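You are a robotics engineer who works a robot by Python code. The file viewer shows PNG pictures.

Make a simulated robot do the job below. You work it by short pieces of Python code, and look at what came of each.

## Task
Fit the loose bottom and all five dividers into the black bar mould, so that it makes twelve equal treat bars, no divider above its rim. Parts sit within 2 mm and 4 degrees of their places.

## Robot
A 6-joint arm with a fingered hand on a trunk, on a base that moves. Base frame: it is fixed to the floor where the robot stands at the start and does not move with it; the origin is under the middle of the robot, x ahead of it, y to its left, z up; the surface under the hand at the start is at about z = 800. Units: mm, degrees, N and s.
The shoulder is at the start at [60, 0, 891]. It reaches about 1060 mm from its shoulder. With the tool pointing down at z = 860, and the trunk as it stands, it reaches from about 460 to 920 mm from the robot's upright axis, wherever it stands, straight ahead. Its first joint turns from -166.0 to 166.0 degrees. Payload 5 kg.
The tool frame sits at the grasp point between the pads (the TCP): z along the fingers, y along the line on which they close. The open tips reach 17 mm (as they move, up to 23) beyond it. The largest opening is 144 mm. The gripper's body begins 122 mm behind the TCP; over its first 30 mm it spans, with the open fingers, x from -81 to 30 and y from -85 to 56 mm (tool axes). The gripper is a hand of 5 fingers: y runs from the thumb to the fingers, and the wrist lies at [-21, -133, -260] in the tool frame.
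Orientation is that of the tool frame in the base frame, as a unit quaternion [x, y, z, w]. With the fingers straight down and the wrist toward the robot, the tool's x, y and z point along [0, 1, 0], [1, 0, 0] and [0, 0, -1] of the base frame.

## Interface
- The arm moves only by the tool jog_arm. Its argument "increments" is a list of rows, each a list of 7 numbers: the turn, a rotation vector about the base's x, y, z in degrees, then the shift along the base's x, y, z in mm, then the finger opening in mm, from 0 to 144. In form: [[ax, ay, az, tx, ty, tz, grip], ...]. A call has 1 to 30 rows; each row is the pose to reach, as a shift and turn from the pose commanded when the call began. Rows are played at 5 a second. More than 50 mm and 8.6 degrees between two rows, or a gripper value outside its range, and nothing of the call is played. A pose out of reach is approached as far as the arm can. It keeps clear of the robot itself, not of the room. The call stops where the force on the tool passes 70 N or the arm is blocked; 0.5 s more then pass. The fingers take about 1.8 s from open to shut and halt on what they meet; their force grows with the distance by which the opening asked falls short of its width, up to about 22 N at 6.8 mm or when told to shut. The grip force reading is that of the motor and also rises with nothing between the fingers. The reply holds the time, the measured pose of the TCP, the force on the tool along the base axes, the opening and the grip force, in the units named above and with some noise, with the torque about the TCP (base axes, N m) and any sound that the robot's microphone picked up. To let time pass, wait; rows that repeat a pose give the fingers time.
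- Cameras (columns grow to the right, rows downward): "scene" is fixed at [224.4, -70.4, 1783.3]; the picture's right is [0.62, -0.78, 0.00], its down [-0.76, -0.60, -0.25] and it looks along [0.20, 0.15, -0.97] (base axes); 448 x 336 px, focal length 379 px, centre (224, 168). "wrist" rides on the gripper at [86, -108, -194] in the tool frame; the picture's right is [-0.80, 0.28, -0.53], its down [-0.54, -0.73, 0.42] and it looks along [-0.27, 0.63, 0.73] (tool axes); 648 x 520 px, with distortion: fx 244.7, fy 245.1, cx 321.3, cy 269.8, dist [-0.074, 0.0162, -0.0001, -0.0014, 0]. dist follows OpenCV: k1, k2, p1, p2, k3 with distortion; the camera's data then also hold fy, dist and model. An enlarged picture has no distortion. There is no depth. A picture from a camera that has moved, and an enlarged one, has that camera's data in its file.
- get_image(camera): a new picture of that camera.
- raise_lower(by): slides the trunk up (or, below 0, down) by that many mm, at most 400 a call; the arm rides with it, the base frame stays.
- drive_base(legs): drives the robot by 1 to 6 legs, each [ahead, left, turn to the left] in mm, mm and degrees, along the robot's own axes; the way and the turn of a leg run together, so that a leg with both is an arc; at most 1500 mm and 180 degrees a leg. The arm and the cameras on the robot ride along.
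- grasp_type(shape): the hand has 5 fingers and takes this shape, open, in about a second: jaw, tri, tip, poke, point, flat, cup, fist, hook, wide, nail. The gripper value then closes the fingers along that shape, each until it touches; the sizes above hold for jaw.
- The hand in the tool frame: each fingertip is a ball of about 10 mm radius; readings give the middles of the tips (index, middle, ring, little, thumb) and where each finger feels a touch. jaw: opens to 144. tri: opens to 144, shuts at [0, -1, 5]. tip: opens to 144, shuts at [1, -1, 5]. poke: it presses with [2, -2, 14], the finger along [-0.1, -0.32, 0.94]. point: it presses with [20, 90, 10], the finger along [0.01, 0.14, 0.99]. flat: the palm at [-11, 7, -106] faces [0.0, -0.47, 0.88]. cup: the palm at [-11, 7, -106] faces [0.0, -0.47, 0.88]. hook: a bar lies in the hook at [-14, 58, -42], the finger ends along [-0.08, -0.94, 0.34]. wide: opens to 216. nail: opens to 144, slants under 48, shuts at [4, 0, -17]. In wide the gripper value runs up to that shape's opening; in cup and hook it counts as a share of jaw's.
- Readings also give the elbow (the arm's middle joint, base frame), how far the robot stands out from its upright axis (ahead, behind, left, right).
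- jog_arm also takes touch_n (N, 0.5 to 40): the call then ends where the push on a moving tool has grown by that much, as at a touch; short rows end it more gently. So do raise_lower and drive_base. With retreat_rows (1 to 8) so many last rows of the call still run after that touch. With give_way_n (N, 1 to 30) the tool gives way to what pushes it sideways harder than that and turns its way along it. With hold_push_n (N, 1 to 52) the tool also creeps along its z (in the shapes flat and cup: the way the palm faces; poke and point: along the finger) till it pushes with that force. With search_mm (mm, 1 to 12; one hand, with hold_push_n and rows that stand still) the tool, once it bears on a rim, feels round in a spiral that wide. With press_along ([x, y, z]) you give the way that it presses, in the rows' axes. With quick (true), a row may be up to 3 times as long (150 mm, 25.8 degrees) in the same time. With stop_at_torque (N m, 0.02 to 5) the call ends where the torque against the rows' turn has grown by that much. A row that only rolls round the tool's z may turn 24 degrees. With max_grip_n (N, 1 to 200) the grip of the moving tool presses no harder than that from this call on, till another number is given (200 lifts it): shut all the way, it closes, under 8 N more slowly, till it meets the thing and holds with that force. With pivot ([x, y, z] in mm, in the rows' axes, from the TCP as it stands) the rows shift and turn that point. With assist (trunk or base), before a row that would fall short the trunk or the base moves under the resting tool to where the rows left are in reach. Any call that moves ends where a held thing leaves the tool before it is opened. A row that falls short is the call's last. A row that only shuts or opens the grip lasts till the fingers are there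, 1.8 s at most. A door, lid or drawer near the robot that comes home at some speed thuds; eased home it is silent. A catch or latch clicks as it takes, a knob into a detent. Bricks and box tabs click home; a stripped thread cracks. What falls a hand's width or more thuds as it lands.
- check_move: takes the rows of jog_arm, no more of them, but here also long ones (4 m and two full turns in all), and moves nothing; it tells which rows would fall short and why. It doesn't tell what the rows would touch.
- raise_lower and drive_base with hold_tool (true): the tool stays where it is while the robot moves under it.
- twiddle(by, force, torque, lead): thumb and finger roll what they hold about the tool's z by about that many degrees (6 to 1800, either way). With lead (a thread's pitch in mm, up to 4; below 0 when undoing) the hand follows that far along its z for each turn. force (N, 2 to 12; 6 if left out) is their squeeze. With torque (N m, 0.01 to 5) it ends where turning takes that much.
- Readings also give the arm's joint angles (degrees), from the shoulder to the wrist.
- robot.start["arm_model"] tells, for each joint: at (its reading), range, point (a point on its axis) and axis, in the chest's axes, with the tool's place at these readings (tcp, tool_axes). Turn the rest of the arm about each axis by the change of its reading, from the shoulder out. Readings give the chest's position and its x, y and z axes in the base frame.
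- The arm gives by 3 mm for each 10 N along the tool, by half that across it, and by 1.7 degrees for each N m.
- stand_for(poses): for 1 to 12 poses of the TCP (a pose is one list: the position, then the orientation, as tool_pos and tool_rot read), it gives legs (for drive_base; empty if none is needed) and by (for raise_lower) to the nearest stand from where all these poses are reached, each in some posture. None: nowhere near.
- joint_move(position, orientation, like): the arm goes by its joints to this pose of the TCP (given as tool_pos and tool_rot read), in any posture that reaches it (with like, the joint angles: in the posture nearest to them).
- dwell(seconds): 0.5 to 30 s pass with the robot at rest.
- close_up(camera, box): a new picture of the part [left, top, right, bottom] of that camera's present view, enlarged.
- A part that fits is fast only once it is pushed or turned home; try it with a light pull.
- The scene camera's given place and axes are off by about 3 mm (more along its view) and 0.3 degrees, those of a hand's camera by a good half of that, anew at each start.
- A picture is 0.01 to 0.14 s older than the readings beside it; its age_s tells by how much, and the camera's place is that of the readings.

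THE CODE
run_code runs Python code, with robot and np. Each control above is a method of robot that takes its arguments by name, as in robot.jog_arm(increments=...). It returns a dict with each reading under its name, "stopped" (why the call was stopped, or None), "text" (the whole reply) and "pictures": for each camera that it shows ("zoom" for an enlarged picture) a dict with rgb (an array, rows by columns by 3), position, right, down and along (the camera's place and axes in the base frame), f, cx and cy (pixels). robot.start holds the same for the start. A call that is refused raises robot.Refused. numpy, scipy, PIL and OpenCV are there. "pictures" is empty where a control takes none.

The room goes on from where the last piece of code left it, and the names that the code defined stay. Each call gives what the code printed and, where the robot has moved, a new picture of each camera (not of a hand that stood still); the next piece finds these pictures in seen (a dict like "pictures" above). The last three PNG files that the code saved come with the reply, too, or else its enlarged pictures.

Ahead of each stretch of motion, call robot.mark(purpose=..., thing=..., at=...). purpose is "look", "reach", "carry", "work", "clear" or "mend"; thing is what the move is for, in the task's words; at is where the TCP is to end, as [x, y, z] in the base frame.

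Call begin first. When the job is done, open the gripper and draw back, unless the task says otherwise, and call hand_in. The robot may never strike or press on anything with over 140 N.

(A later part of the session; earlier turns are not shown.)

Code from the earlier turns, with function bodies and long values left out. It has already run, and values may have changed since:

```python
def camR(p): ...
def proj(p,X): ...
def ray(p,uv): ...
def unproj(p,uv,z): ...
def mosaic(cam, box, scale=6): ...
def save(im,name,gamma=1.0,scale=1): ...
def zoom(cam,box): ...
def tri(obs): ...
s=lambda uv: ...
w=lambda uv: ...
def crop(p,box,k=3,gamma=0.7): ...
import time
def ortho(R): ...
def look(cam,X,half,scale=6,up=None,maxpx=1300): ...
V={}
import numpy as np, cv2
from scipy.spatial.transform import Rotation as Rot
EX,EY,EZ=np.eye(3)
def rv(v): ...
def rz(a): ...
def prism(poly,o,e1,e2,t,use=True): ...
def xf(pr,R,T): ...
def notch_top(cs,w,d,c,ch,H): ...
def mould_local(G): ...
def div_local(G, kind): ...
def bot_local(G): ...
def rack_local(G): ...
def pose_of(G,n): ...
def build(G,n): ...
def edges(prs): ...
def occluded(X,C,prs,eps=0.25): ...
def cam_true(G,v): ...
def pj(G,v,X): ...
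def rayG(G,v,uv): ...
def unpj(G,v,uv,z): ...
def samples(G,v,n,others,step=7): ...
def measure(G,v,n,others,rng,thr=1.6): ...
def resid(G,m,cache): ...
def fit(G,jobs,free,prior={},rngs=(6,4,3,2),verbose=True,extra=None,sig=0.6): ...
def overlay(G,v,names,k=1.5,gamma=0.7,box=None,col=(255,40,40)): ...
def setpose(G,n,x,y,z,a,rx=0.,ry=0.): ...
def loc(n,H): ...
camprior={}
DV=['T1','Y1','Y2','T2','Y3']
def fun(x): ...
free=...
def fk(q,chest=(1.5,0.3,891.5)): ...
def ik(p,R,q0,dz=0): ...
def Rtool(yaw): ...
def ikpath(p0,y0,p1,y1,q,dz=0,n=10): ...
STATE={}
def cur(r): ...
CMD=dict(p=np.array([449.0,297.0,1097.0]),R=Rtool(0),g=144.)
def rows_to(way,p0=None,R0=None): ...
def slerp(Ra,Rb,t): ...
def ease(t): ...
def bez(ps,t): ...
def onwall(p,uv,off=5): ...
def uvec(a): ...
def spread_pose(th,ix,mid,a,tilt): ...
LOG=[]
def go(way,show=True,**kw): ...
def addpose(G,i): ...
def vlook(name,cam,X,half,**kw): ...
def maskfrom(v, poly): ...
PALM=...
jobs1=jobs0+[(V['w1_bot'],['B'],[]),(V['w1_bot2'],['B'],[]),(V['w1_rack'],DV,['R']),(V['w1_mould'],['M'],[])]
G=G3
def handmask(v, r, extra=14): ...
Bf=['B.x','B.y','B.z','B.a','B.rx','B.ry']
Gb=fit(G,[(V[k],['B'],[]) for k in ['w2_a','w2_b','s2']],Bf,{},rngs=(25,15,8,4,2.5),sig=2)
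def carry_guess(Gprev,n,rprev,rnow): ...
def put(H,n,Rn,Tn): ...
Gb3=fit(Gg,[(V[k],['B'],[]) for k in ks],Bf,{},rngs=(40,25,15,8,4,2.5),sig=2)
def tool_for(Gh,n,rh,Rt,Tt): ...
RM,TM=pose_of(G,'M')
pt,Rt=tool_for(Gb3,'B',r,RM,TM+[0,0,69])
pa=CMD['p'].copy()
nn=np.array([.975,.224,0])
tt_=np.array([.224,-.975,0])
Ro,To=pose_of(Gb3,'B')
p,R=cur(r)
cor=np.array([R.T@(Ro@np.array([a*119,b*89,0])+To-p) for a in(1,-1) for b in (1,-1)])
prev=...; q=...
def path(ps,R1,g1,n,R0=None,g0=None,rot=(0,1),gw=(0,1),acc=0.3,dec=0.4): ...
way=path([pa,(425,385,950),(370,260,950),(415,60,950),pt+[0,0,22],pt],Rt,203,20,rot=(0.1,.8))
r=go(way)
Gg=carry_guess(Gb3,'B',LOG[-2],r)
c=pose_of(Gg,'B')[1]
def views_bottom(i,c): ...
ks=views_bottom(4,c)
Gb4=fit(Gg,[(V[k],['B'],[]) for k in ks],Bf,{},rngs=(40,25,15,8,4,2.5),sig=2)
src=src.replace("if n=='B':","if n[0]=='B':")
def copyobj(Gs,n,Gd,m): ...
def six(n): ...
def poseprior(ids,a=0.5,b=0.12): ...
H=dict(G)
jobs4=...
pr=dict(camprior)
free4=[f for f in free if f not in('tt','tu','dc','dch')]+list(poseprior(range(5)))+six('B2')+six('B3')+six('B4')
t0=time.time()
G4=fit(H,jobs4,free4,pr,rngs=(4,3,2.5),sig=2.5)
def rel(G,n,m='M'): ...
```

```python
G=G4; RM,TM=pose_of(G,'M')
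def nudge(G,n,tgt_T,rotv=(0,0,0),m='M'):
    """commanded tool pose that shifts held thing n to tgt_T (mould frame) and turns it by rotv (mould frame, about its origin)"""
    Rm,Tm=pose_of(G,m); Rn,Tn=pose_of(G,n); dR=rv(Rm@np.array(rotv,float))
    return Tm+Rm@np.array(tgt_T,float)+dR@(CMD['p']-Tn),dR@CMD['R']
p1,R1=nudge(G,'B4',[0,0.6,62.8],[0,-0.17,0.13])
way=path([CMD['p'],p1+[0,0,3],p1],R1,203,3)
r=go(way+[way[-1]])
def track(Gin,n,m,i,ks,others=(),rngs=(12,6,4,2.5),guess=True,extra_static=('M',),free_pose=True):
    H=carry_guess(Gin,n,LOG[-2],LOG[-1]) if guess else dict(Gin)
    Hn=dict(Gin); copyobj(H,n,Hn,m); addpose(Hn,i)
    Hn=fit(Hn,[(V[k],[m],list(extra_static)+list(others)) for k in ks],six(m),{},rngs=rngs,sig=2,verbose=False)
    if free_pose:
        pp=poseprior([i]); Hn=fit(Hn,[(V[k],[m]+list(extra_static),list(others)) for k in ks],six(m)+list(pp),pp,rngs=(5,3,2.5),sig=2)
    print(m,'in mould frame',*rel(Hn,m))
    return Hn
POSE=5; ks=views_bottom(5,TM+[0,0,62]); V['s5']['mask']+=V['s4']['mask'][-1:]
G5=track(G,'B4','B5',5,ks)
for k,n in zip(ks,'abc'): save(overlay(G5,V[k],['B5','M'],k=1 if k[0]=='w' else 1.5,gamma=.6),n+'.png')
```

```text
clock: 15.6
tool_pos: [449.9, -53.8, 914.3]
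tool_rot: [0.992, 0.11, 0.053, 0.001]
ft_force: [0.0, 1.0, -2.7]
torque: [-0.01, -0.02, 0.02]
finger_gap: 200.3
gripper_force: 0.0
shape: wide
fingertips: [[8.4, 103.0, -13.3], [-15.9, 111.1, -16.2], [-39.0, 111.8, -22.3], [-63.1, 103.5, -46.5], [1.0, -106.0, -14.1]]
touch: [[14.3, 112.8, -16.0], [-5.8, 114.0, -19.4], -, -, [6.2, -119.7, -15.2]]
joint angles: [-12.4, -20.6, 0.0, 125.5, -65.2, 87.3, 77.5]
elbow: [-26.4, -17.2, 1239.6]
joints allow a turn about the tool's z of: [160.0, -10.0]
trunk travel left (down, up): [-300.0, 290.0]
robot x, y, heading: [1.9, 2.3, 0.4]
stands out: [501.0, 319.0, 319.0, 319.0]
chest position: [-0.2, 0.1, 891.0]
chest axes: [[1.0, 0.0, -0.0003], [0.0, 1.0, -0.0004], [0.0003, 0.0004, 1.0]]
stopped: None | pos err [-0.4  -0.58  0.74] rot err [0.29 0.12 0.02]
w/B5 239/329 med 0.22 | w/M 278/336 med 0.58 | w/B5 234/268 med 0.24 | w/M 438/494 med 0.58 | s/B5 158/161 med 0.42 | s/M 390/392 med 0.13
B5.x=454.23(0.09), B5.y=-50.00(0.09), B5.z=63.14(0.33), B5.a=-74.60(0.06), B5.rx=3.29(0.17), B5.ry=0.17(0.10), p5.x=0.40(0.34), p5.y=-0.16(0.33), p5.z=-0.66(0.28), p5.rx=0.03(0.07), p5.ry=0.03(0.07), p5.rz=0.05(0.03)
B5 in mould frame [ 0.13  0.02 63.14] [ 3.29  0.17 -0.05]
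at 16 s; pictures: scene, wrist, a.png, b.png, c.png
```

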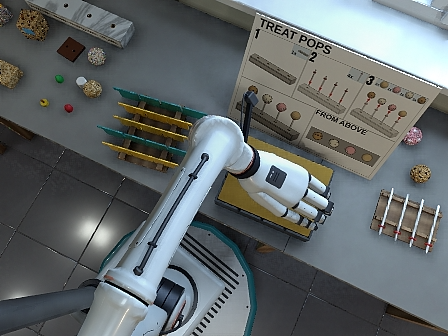

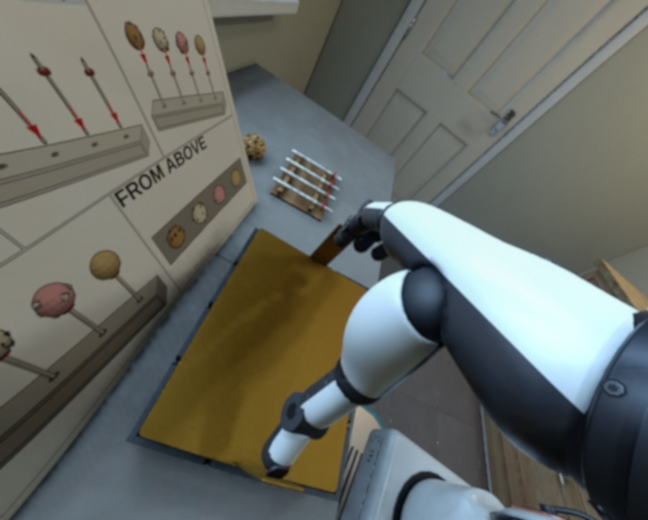

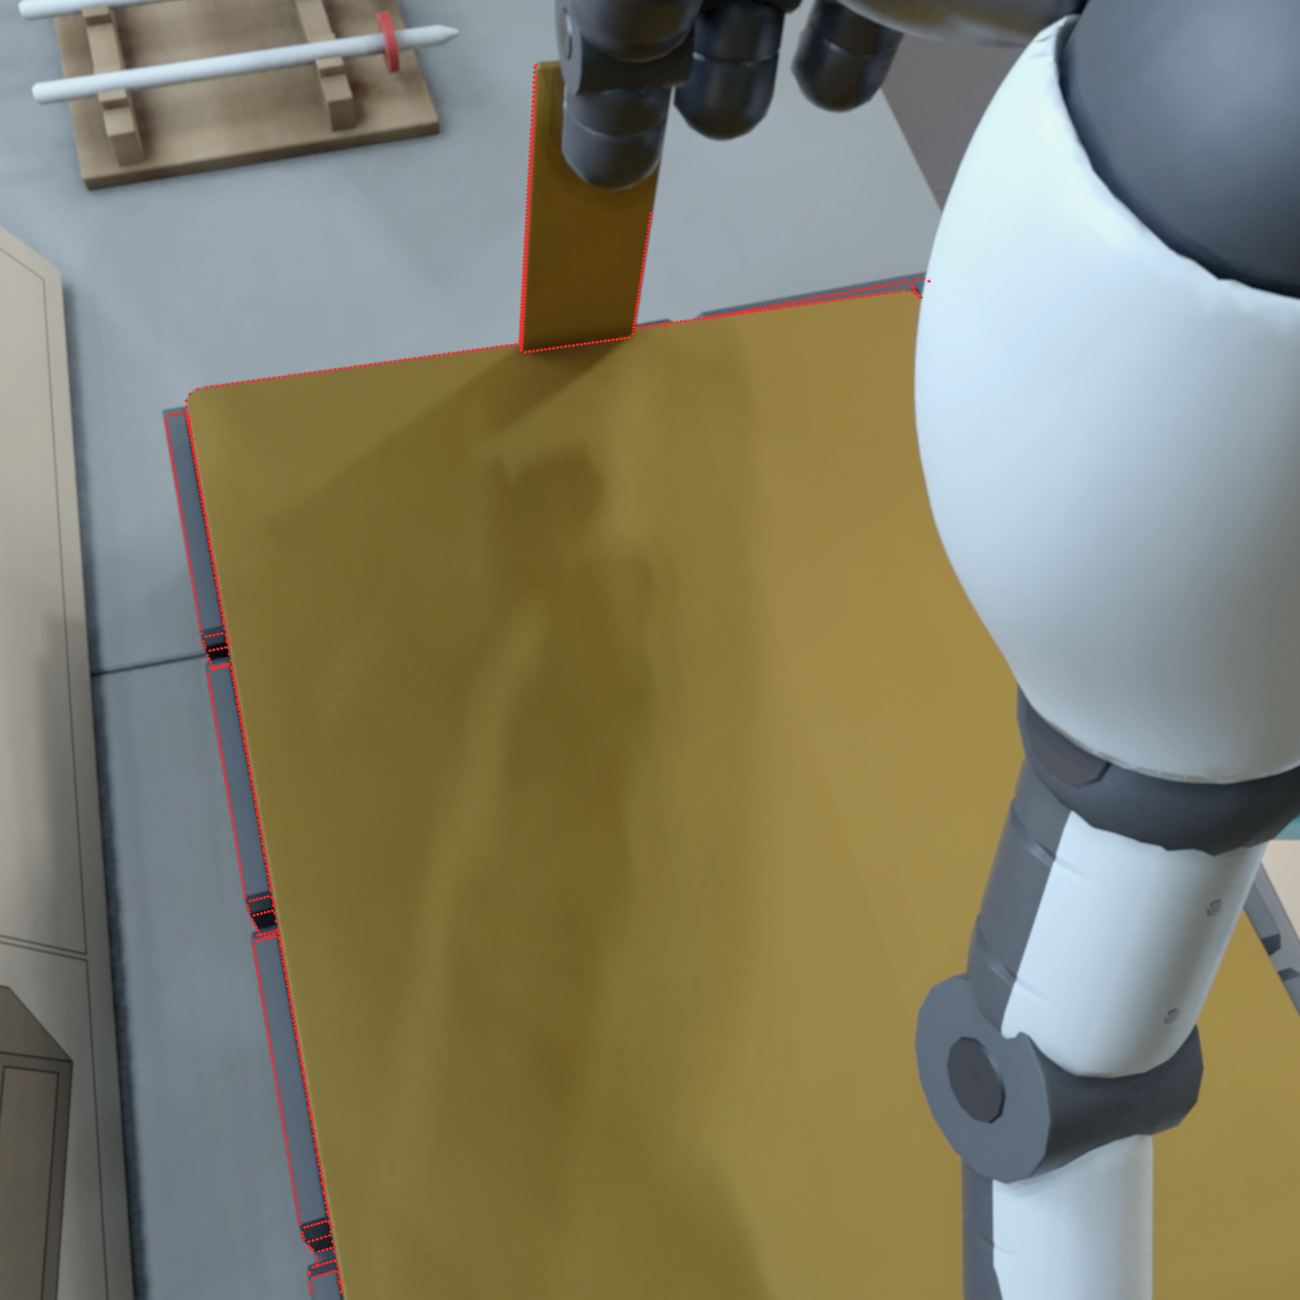

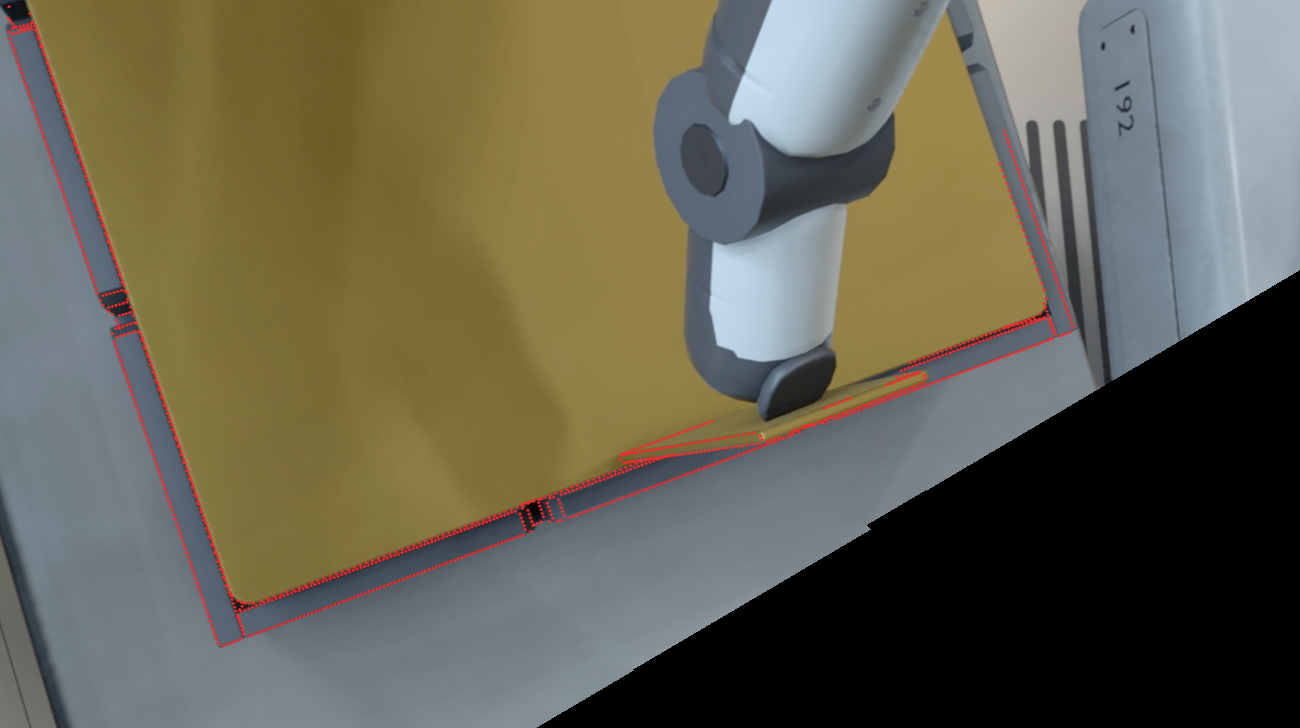

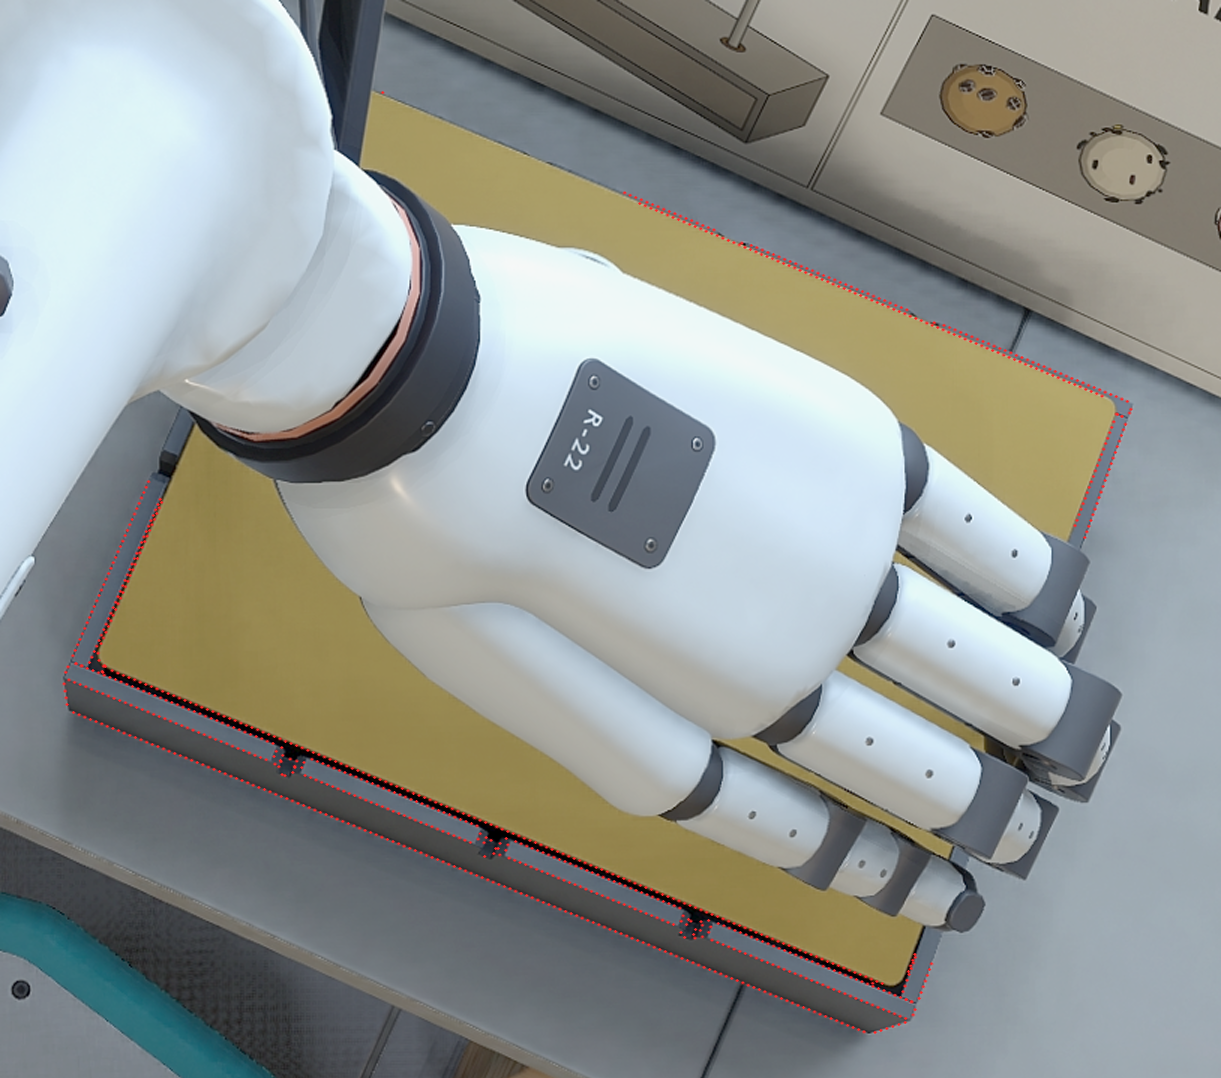

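```python
pa=CMD['p'].copy(); Rc=CMD['R']; vM=RM[:,1]; uM=RM[:,0]
way=[(pa+vM*dv+[0,0,-dz],Rc,203) for dz,dv in [(3,0.4),(8,0.2),(13,-0.2),(18,-0.2),(23,-0.2),(28,-0.2),(33,0),(38,0),(43,0),(48,0),(53,0.2),(56,1.3),(58.5,2.8),(60,3.6)]]
r=go(way,touch_n=3.5)
POSE=6; ks=views_bottom(6,TM+[0,0,25]); V['s6']['mask']+=[[(0,0),(262,0),(250,100),(330,150),(320,300),(190,345),(100,300),(0,440)]]
G6=track(G5,'B5','B6',6,ks,rngs=(25,15,8,4,2.5))
for k,n in zip(ks,'abc'): save(overlay(G6,V[k],['B6','M'],k=1 if k[0]=='w' else 1.5,gamma=.6),n+'.png')
```

```text
clock: 19.2
tool_pos: [451.6, -53.3, 856.2]
tool_rot: [0.992, 0.112, 0.054, 0.005]
ft_force: [0.8, 0.8, 0.7]
torque: [-0.09, -0.03, 0.01]
finger_gap: 199.7
gripper_force: 0.0
shape: wide
fingertips: [[8.4, 103.0, -13.3], [-15.9, 111.2, -16.1], [-39.0, 111.8, -22.3], [-63.1, 103.5, -46.5], [1.0, -106.0, -14.1]]
touch: [[13.1, 112.2, -16.1], -, -, -, [7.2, -119.8, -15.0]]
joint angles: [-12.6, -17.5, 0.0, 131.3, -64.5, 78.9, 86.9]
elbow: [-7.0, -16.8, 1240.9]
joints allow a turn about the tool's z of: [150.0, -20.0]
trunk travel left (down, up): [-300.0, 290.0]
robot x, y, heading: [1.9, 2.3, 0.4]
stands out: [503.0, 319.0, 319.0, 319.0]
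chest position: [-0.2, 0.2, 891.1]
chest axes: [[1.0, 0.0, -0.0002], [0.0, 1.0, -0.0004], [0.0002, 0.0004, 1.0]]
stopped in row 14: the force on the tool changed by as much as was asked; the commanded pose now lies on the row's line, as far along as the tool got
stopped: stopped in row 14: the force on the tool changed by as much as was asked; the commanded pose now lies on the row's line, as far along as the tool got | pos err [-2.17 -1.04  2.64] rot err [-0.16 -0.04  0.23]
w/B6 218/310 med 0.69 | w/M 518/798 med 0.47 | w/B6 229/254 med 0.30 | w/M 626/1009 med 0.52 | s/B6 74/74 med 0.25 | s/M 610/624 med 0.28
B6.x=453.60(0.14), B6.y=-50.63(0.11), B6.z=4.30(0.28), B6.a=-74.66(0.08), B6.rx=0.18(0.17), B6.ry=-0.12(0.10), p6.x=0.13(0.20), p6.y=-0.65(0.16), p6.z=-0.26(0.15), p6.rx=0.04(0.04), p6.ry=0.05(0.05), p6.rz=-0.01(0.02)
B6 in mould frame [ 0.56 -0.75  4.3 ] [ 0.18 -0.12 -0.11]
at 19 s; pictures: scene, wrist, a.png, b.png, c.png
```

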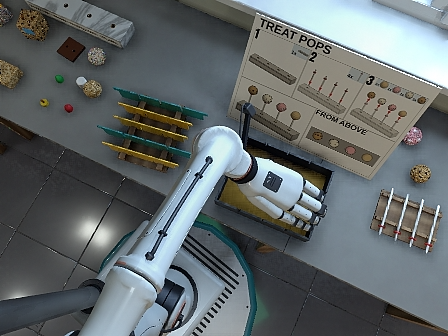

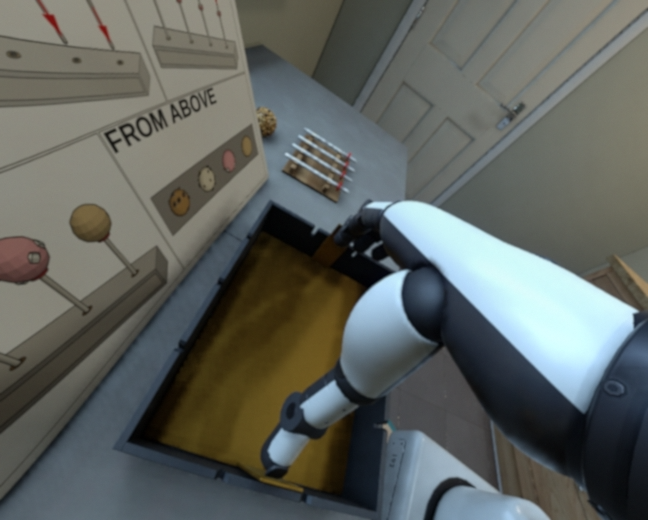

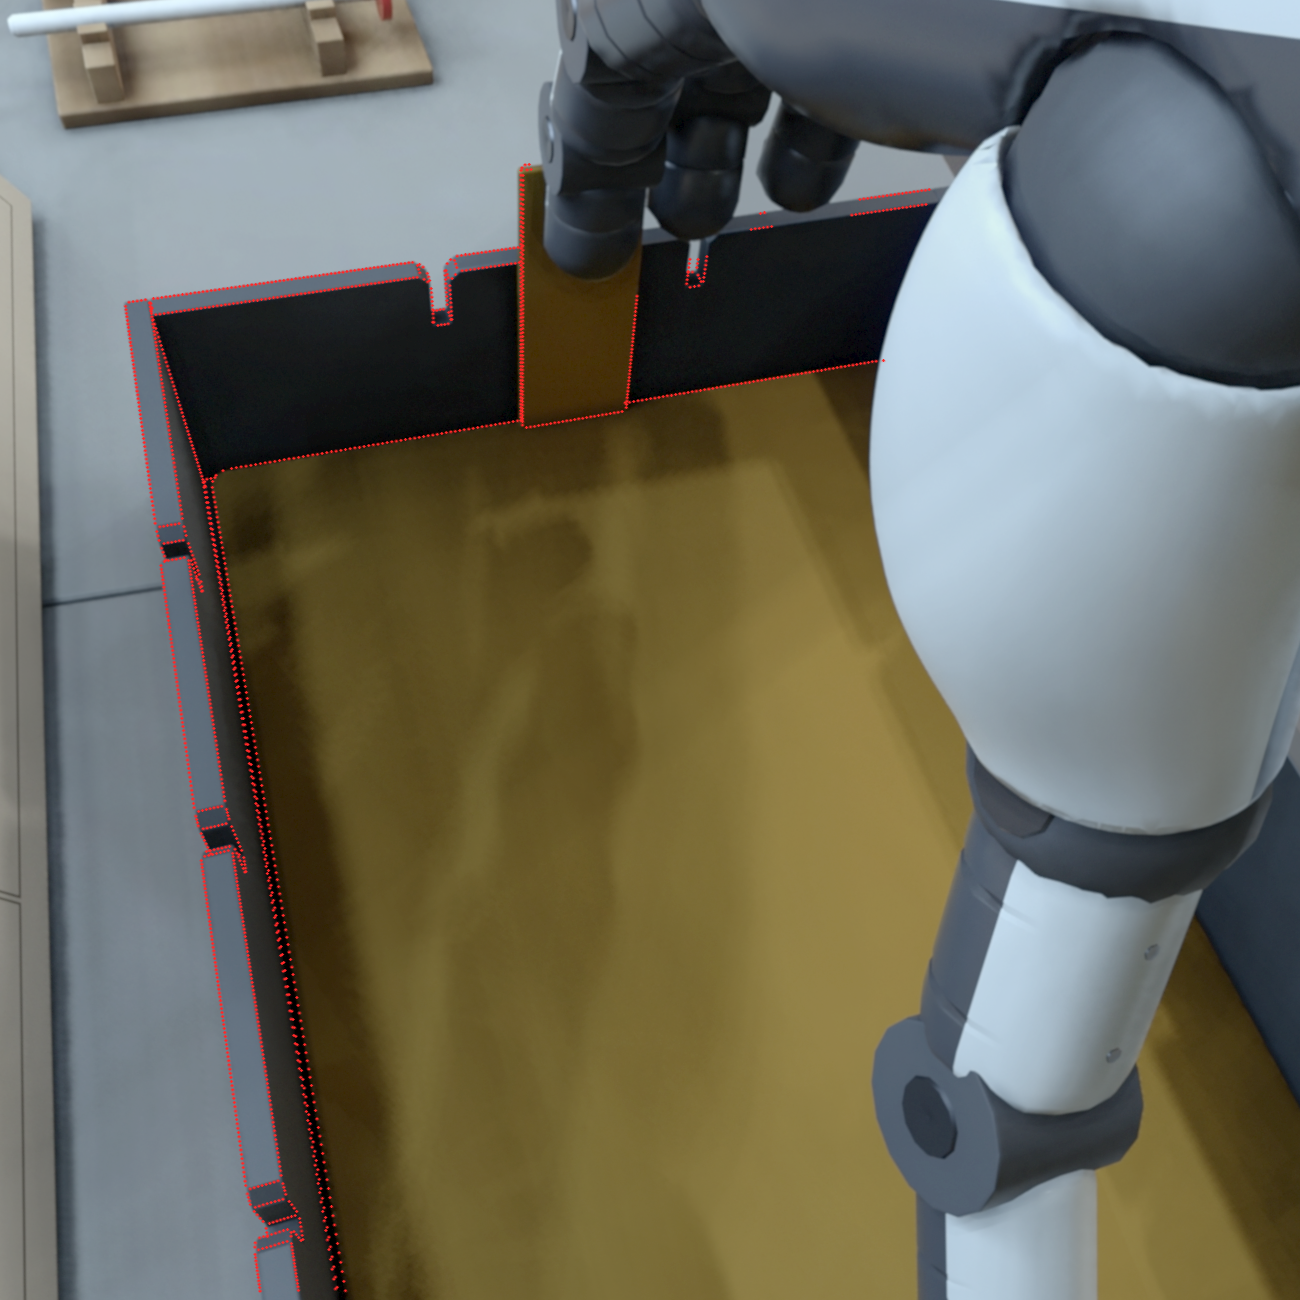

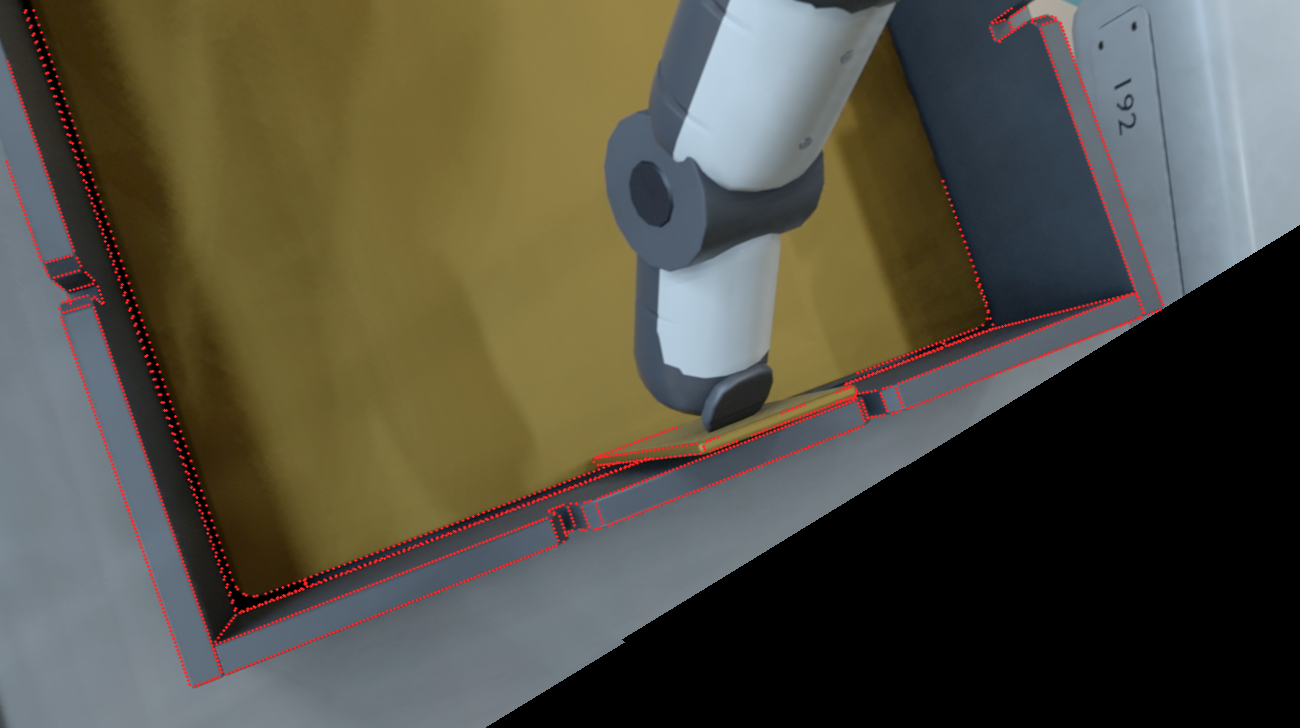

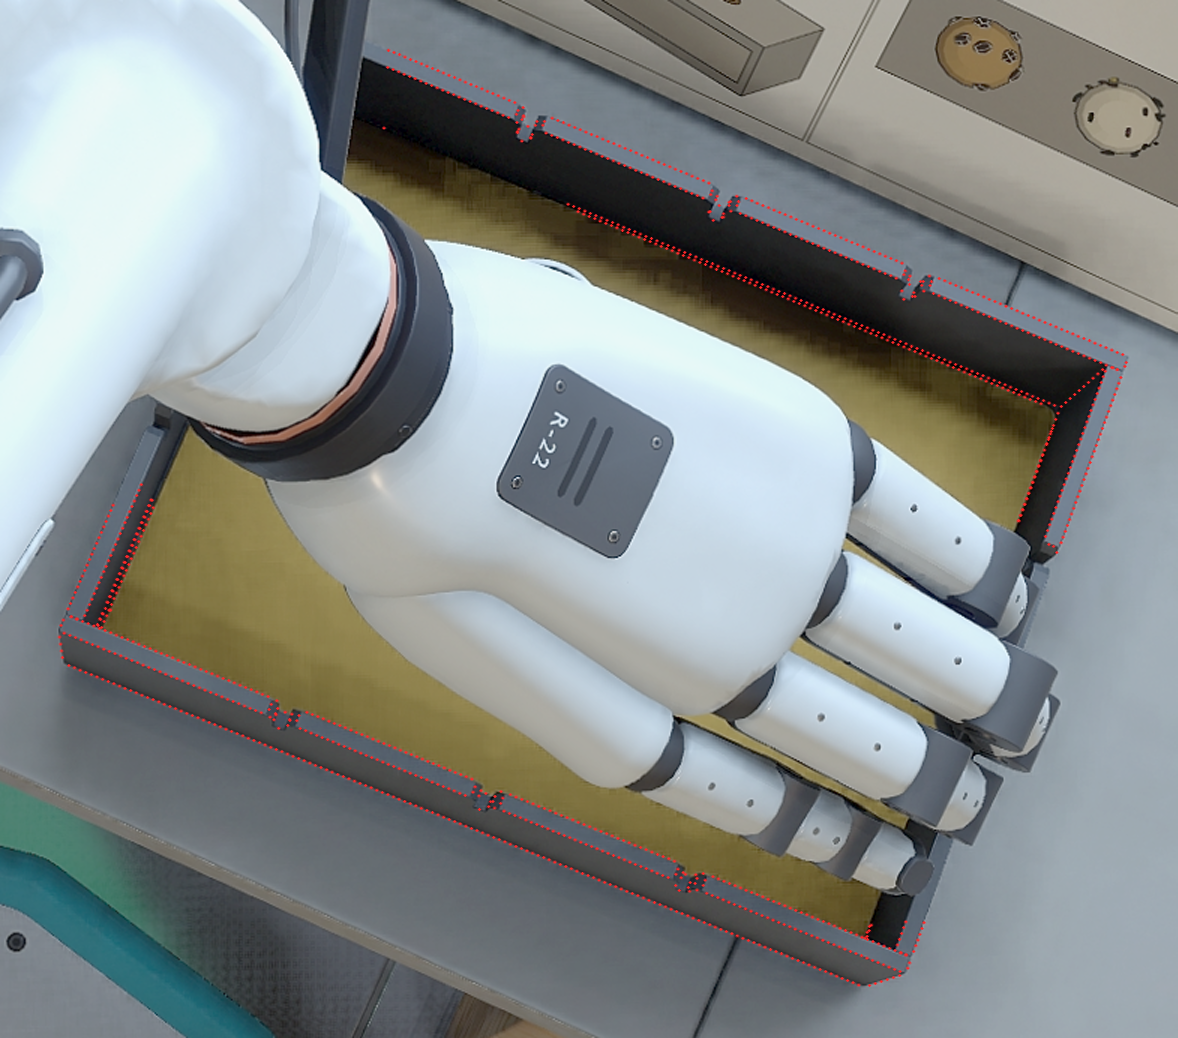

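```python
pa=CMD['p'].copy(); Rc=CMD['R']
robot.mark(purpose='clear',thing='loose bottom',at=[float(x) for x in pa+[0,8,75]])
way=[(pa,Rc,194),(pa+[0,0,1],Rc,184),(pa+[0,0,6],Rc,174),(pa+[0,0,20],Rc,164),(pa+[0,0,42],Rc,154),(pa+[0,3,63],Rc,146),(pa+[0,8,75],Rc,142)]
r=go(way)
robot.mark(purpose='reach',thing='first teal divider',at=[446,325,853])
r=robot.grasp_type(shape='tri'); print(r['text']); cur(r); LOG.append(r); CMD['g']=144.
```

```text
clock: 22.0
tool_pos: [452.2, -45.0, 931.0]
tool_rot: [0.992, 0.111, 0.053, 0.003]
ft_force: [-0.9, 0.4, 1.0]
torque: [0.0, -0.04, 0.0]
finger_gap: 136.4
gripper_force: 0.1
shape: wide
fingertips: [[8.4, 79.7, 6.6], [-14.9, 81.1, 6.1], [-38.7, 81.8, 0.0], [-60.3, 78.8, -25.9], [0.2, -81.6, 3.4]]
joint angles: [-14.1, -20.0, 0.0, 122.7, -66.4, 90.8, 75.8]
elbow: [-23.4, -22.9, 1237.0]
joints allow a turn about the tool's z of: [160.0, -10.0]
trunk travel left (down, up): [-300.0, 290.0]
robot x, y, heading: [1.9, 2.3, 0.4]
stands out: [504.0, 319.0, 319.0, 319.0]
chest position: [-0.2, 0.2, 891.1]
chest axes: [[1.0, 0.0, -0.0002], [0.0, 1.0, -0.0004], [0.0002, 0.0004, 1.0]]
stopped: None | pos err [ 0.6  0.3 -0.2] rot err [ 0.22  0.14 -0.1 ]
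clock: 22.9
tool_pos: [452.7, -44.8, 930.7]
tool_rot: [0.992, 0.111, 0.053, 0.003]
ft_force: [0.6, 0.2, 0.8]
torque: [-0.03, 0.04, -0.02]
finger_gap: 136.8
gripper_force: 0.1
shape: tri
fingertips: [[12.4, 80.7, 5.2], [-11.8, 81.8, 6.4], [-36.6, -9.9, -72.7], [-52.2, -13.7, -83.0], [0.5, -83.3, 2.7]]
joint angles: [-14.1, -19.9, 0.0, 122.6, -66.4, 90.8, 75.9]
elbow: [-21.0, -20.8, 1235.9]
trunk travel left (down, up): [-300.0, 290.0]
robot x, y, heading: [1.9, 2.3, 0.4]
stands out: [505.0, 319.0, 319.0, 319.0]
chest position: [-0.2, 0.2, 891.1]
chest axes: [[1.0, 0.0, -0.0002], [0.0, 1.0, -0.0004], [0.0002, 0.0004, 1.0]]
at 23 s; pictures: scene, wrist
```

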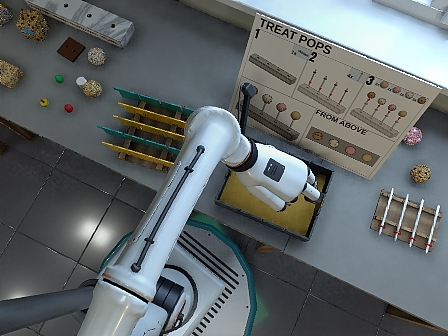

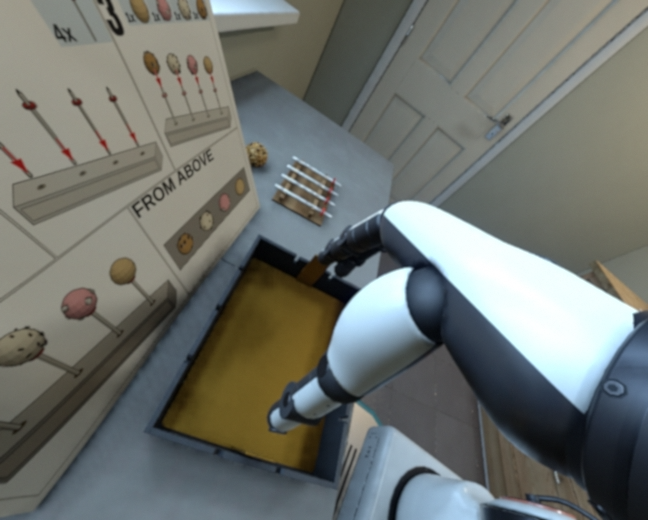

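```python
POSE=7; ks=views_bottom(7,TM+[0,0,25]); V['s7']['mask']+=[[(0,0),(262,0),(250,100),(330,150),(320,300),(190,345),(100,300),(0,440)]]
G7=track(G6,'B6','B7',7,ks,rngs=(6,4,2.5),guess=False)
G=G7
def grip_pose(G,n,along=0.,depth=9.,tilt=0.,tip=(0,-0.5,5)):
    Rn,Tn=pose_of(G,n); u=uvec(G[n+'.a']); R=rv(u*tilt)@Rtool(G[n+'.a']+90)
    # tool x = -u ; 'along' shifts the grip along tool x
    return Tn+R[:,0]*along-EZ*depth-R@np.array(tip),R
pg,Rg=grip_pose(G,'T1',along=6); print(pg,Rg)
ph=pg+[0,0,30]; pa=CMD['p'].copy()
way=path([pa,(440,120,950),ph+[-5,-15,55],ph],Rg,16,17,rot=(0,.88),gw=(0,.75))
print(robot.check_move(increments=rows_to(way))['text'])
r=go(way+[way[-1]])
```

```text
w/B7 228/308 med 0.45 | w/M 478/788 med 0.36 | w/B7 231/278 med 0.22 | w/M 790/986 med 0.50 | s/B7 81/88 med 0.34 | s/M 567/582 med 0.17
B7.x=453.51(0.11), B7.y=-51.06(0.10), B7.z=4.55(0.29), B7.a=-74.58(0.07), B7.rx=0.14(0.20), B7.ry=-0.03(0.09), p7.x=0.36(0.29), p7.y=-0.52(0.24), p7.z=-0.78(0.17), p7.rx=0.17(0.05), p7.ry=0.01(0.06), p7.rz=0.07(0.02)
B7 in mould frame [ 0.96 -0.96  4.55] [ 0.14 -0.03 -0.03]
[444.65 330.63 854.37] [[-0.36  0.93  0.  ]
 [ 0.93  0.36  0.  ]
 [ 0.    0.   -1.  ]]
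every row is in reach
fingertips at the last pose, as now bent (base frame): [[517.0, 372.0, 879.0], [527.0, 350.0, 877.0], [450.0, 294.0, 961.0], [454.0, 279.0, 970.0], [368.0, 301.0, 881.0]]
clock: 36.3
tool_pos: [445.9, 331.4, 882.6]
tool_rot: [0.565, 0.825, -0.002, 0.002]
ft_force: [-0.6, 0.6, -0.1]
torque: [0.01, -0.02, 0.02]
finger_gap: 16.1
gripper_force: 0.1
shape: tri
fingertips: [[13.1, 18.1, 6.2], [-12.8, 18.1, 5.7], [-36.0, -10.1, -79.2], [-51.9, -11.8, -87.3], [-0.2, -18.5, 4.3]]
joint angles: [-44.4, -10.0, 0.0, 119.8, -34.4, 44.1, 25.8]
elbow: [46.3, -18.3, 1246.1]
joints allow a turn about the tool's z of: [150.0, -130.0]
trunk travel left (down, up): [-300.0, 290.0]
robot x, y, heading: [1.9, 2.3, 0.4]
stands out: [524.0, 319.0, 387.0, 319.0]
chest position: [0.2, -0.0, 889.1]
chest axes: [[1.0, 0.0, -0.0003], [0.0, 1.0, -0.001], [0.0003, 0.001, 1.0]]
stopped: None | pos err [ 1.25  0.77 -1.77] rot err [-0.32 -0.06 -0.18]
at 36 s; pictures: scene, wrist, 375_zoom.png, 376_zoom.png, 377_zoom.png
```

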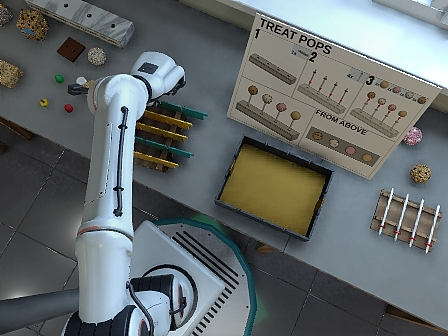

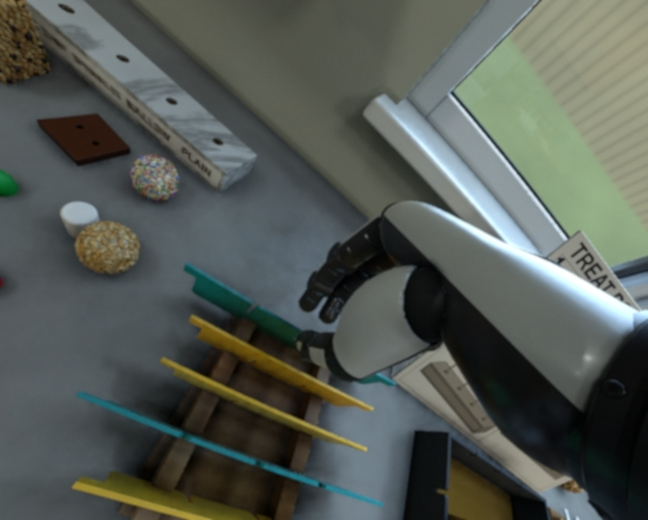

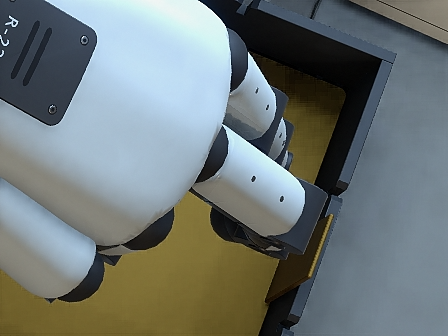

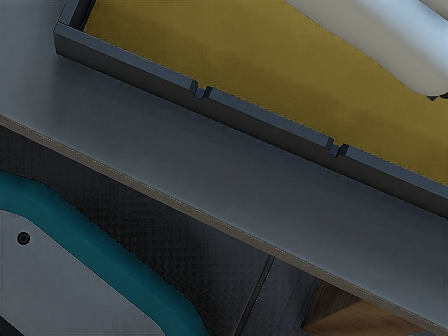

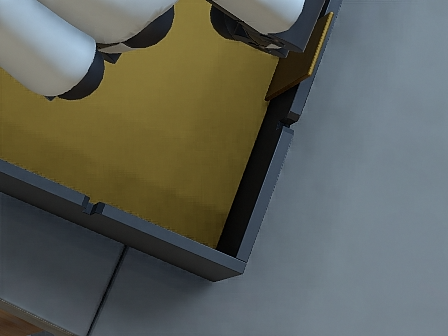

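```python
POSE=8; p,R=cur(r)
vlook('w8_rack','wrist',[385,310,845],(150,120),up=[1,0.4,0.3]); vlook('s8_mould','scene',[455,-50,830],(165,145)); vlook('s8_rack','scene',[390,260,835],(110,120))
hand8=[PALM,[(295,305),(312,272),(335,243),(385,210),(400,270),(340,325),(320,326)],[(293,333),(335,328),(345,295),(400,262),(445,350),(400,368),(350,386),(300,362)]]
V['w8_rack']['mask']=[maskfrom(V['w8_rack'],pl) for pl in hand8]
a=look('wrist',p+R@[0,-10,-15],55,up=[0,0,1])
save(overlay(G,V['w8_rack'],DV+['R'],k=1),'a.png'); save(a,'b.png',.5,1.3); save(overlay(G,V['s8_rack'],DV+['R'],k=2),'c.png')
print(robot.get_image(camera='scene')['text'])
```

```text
taken
at 36 s; pictures: a.png, b.png, c.png
```

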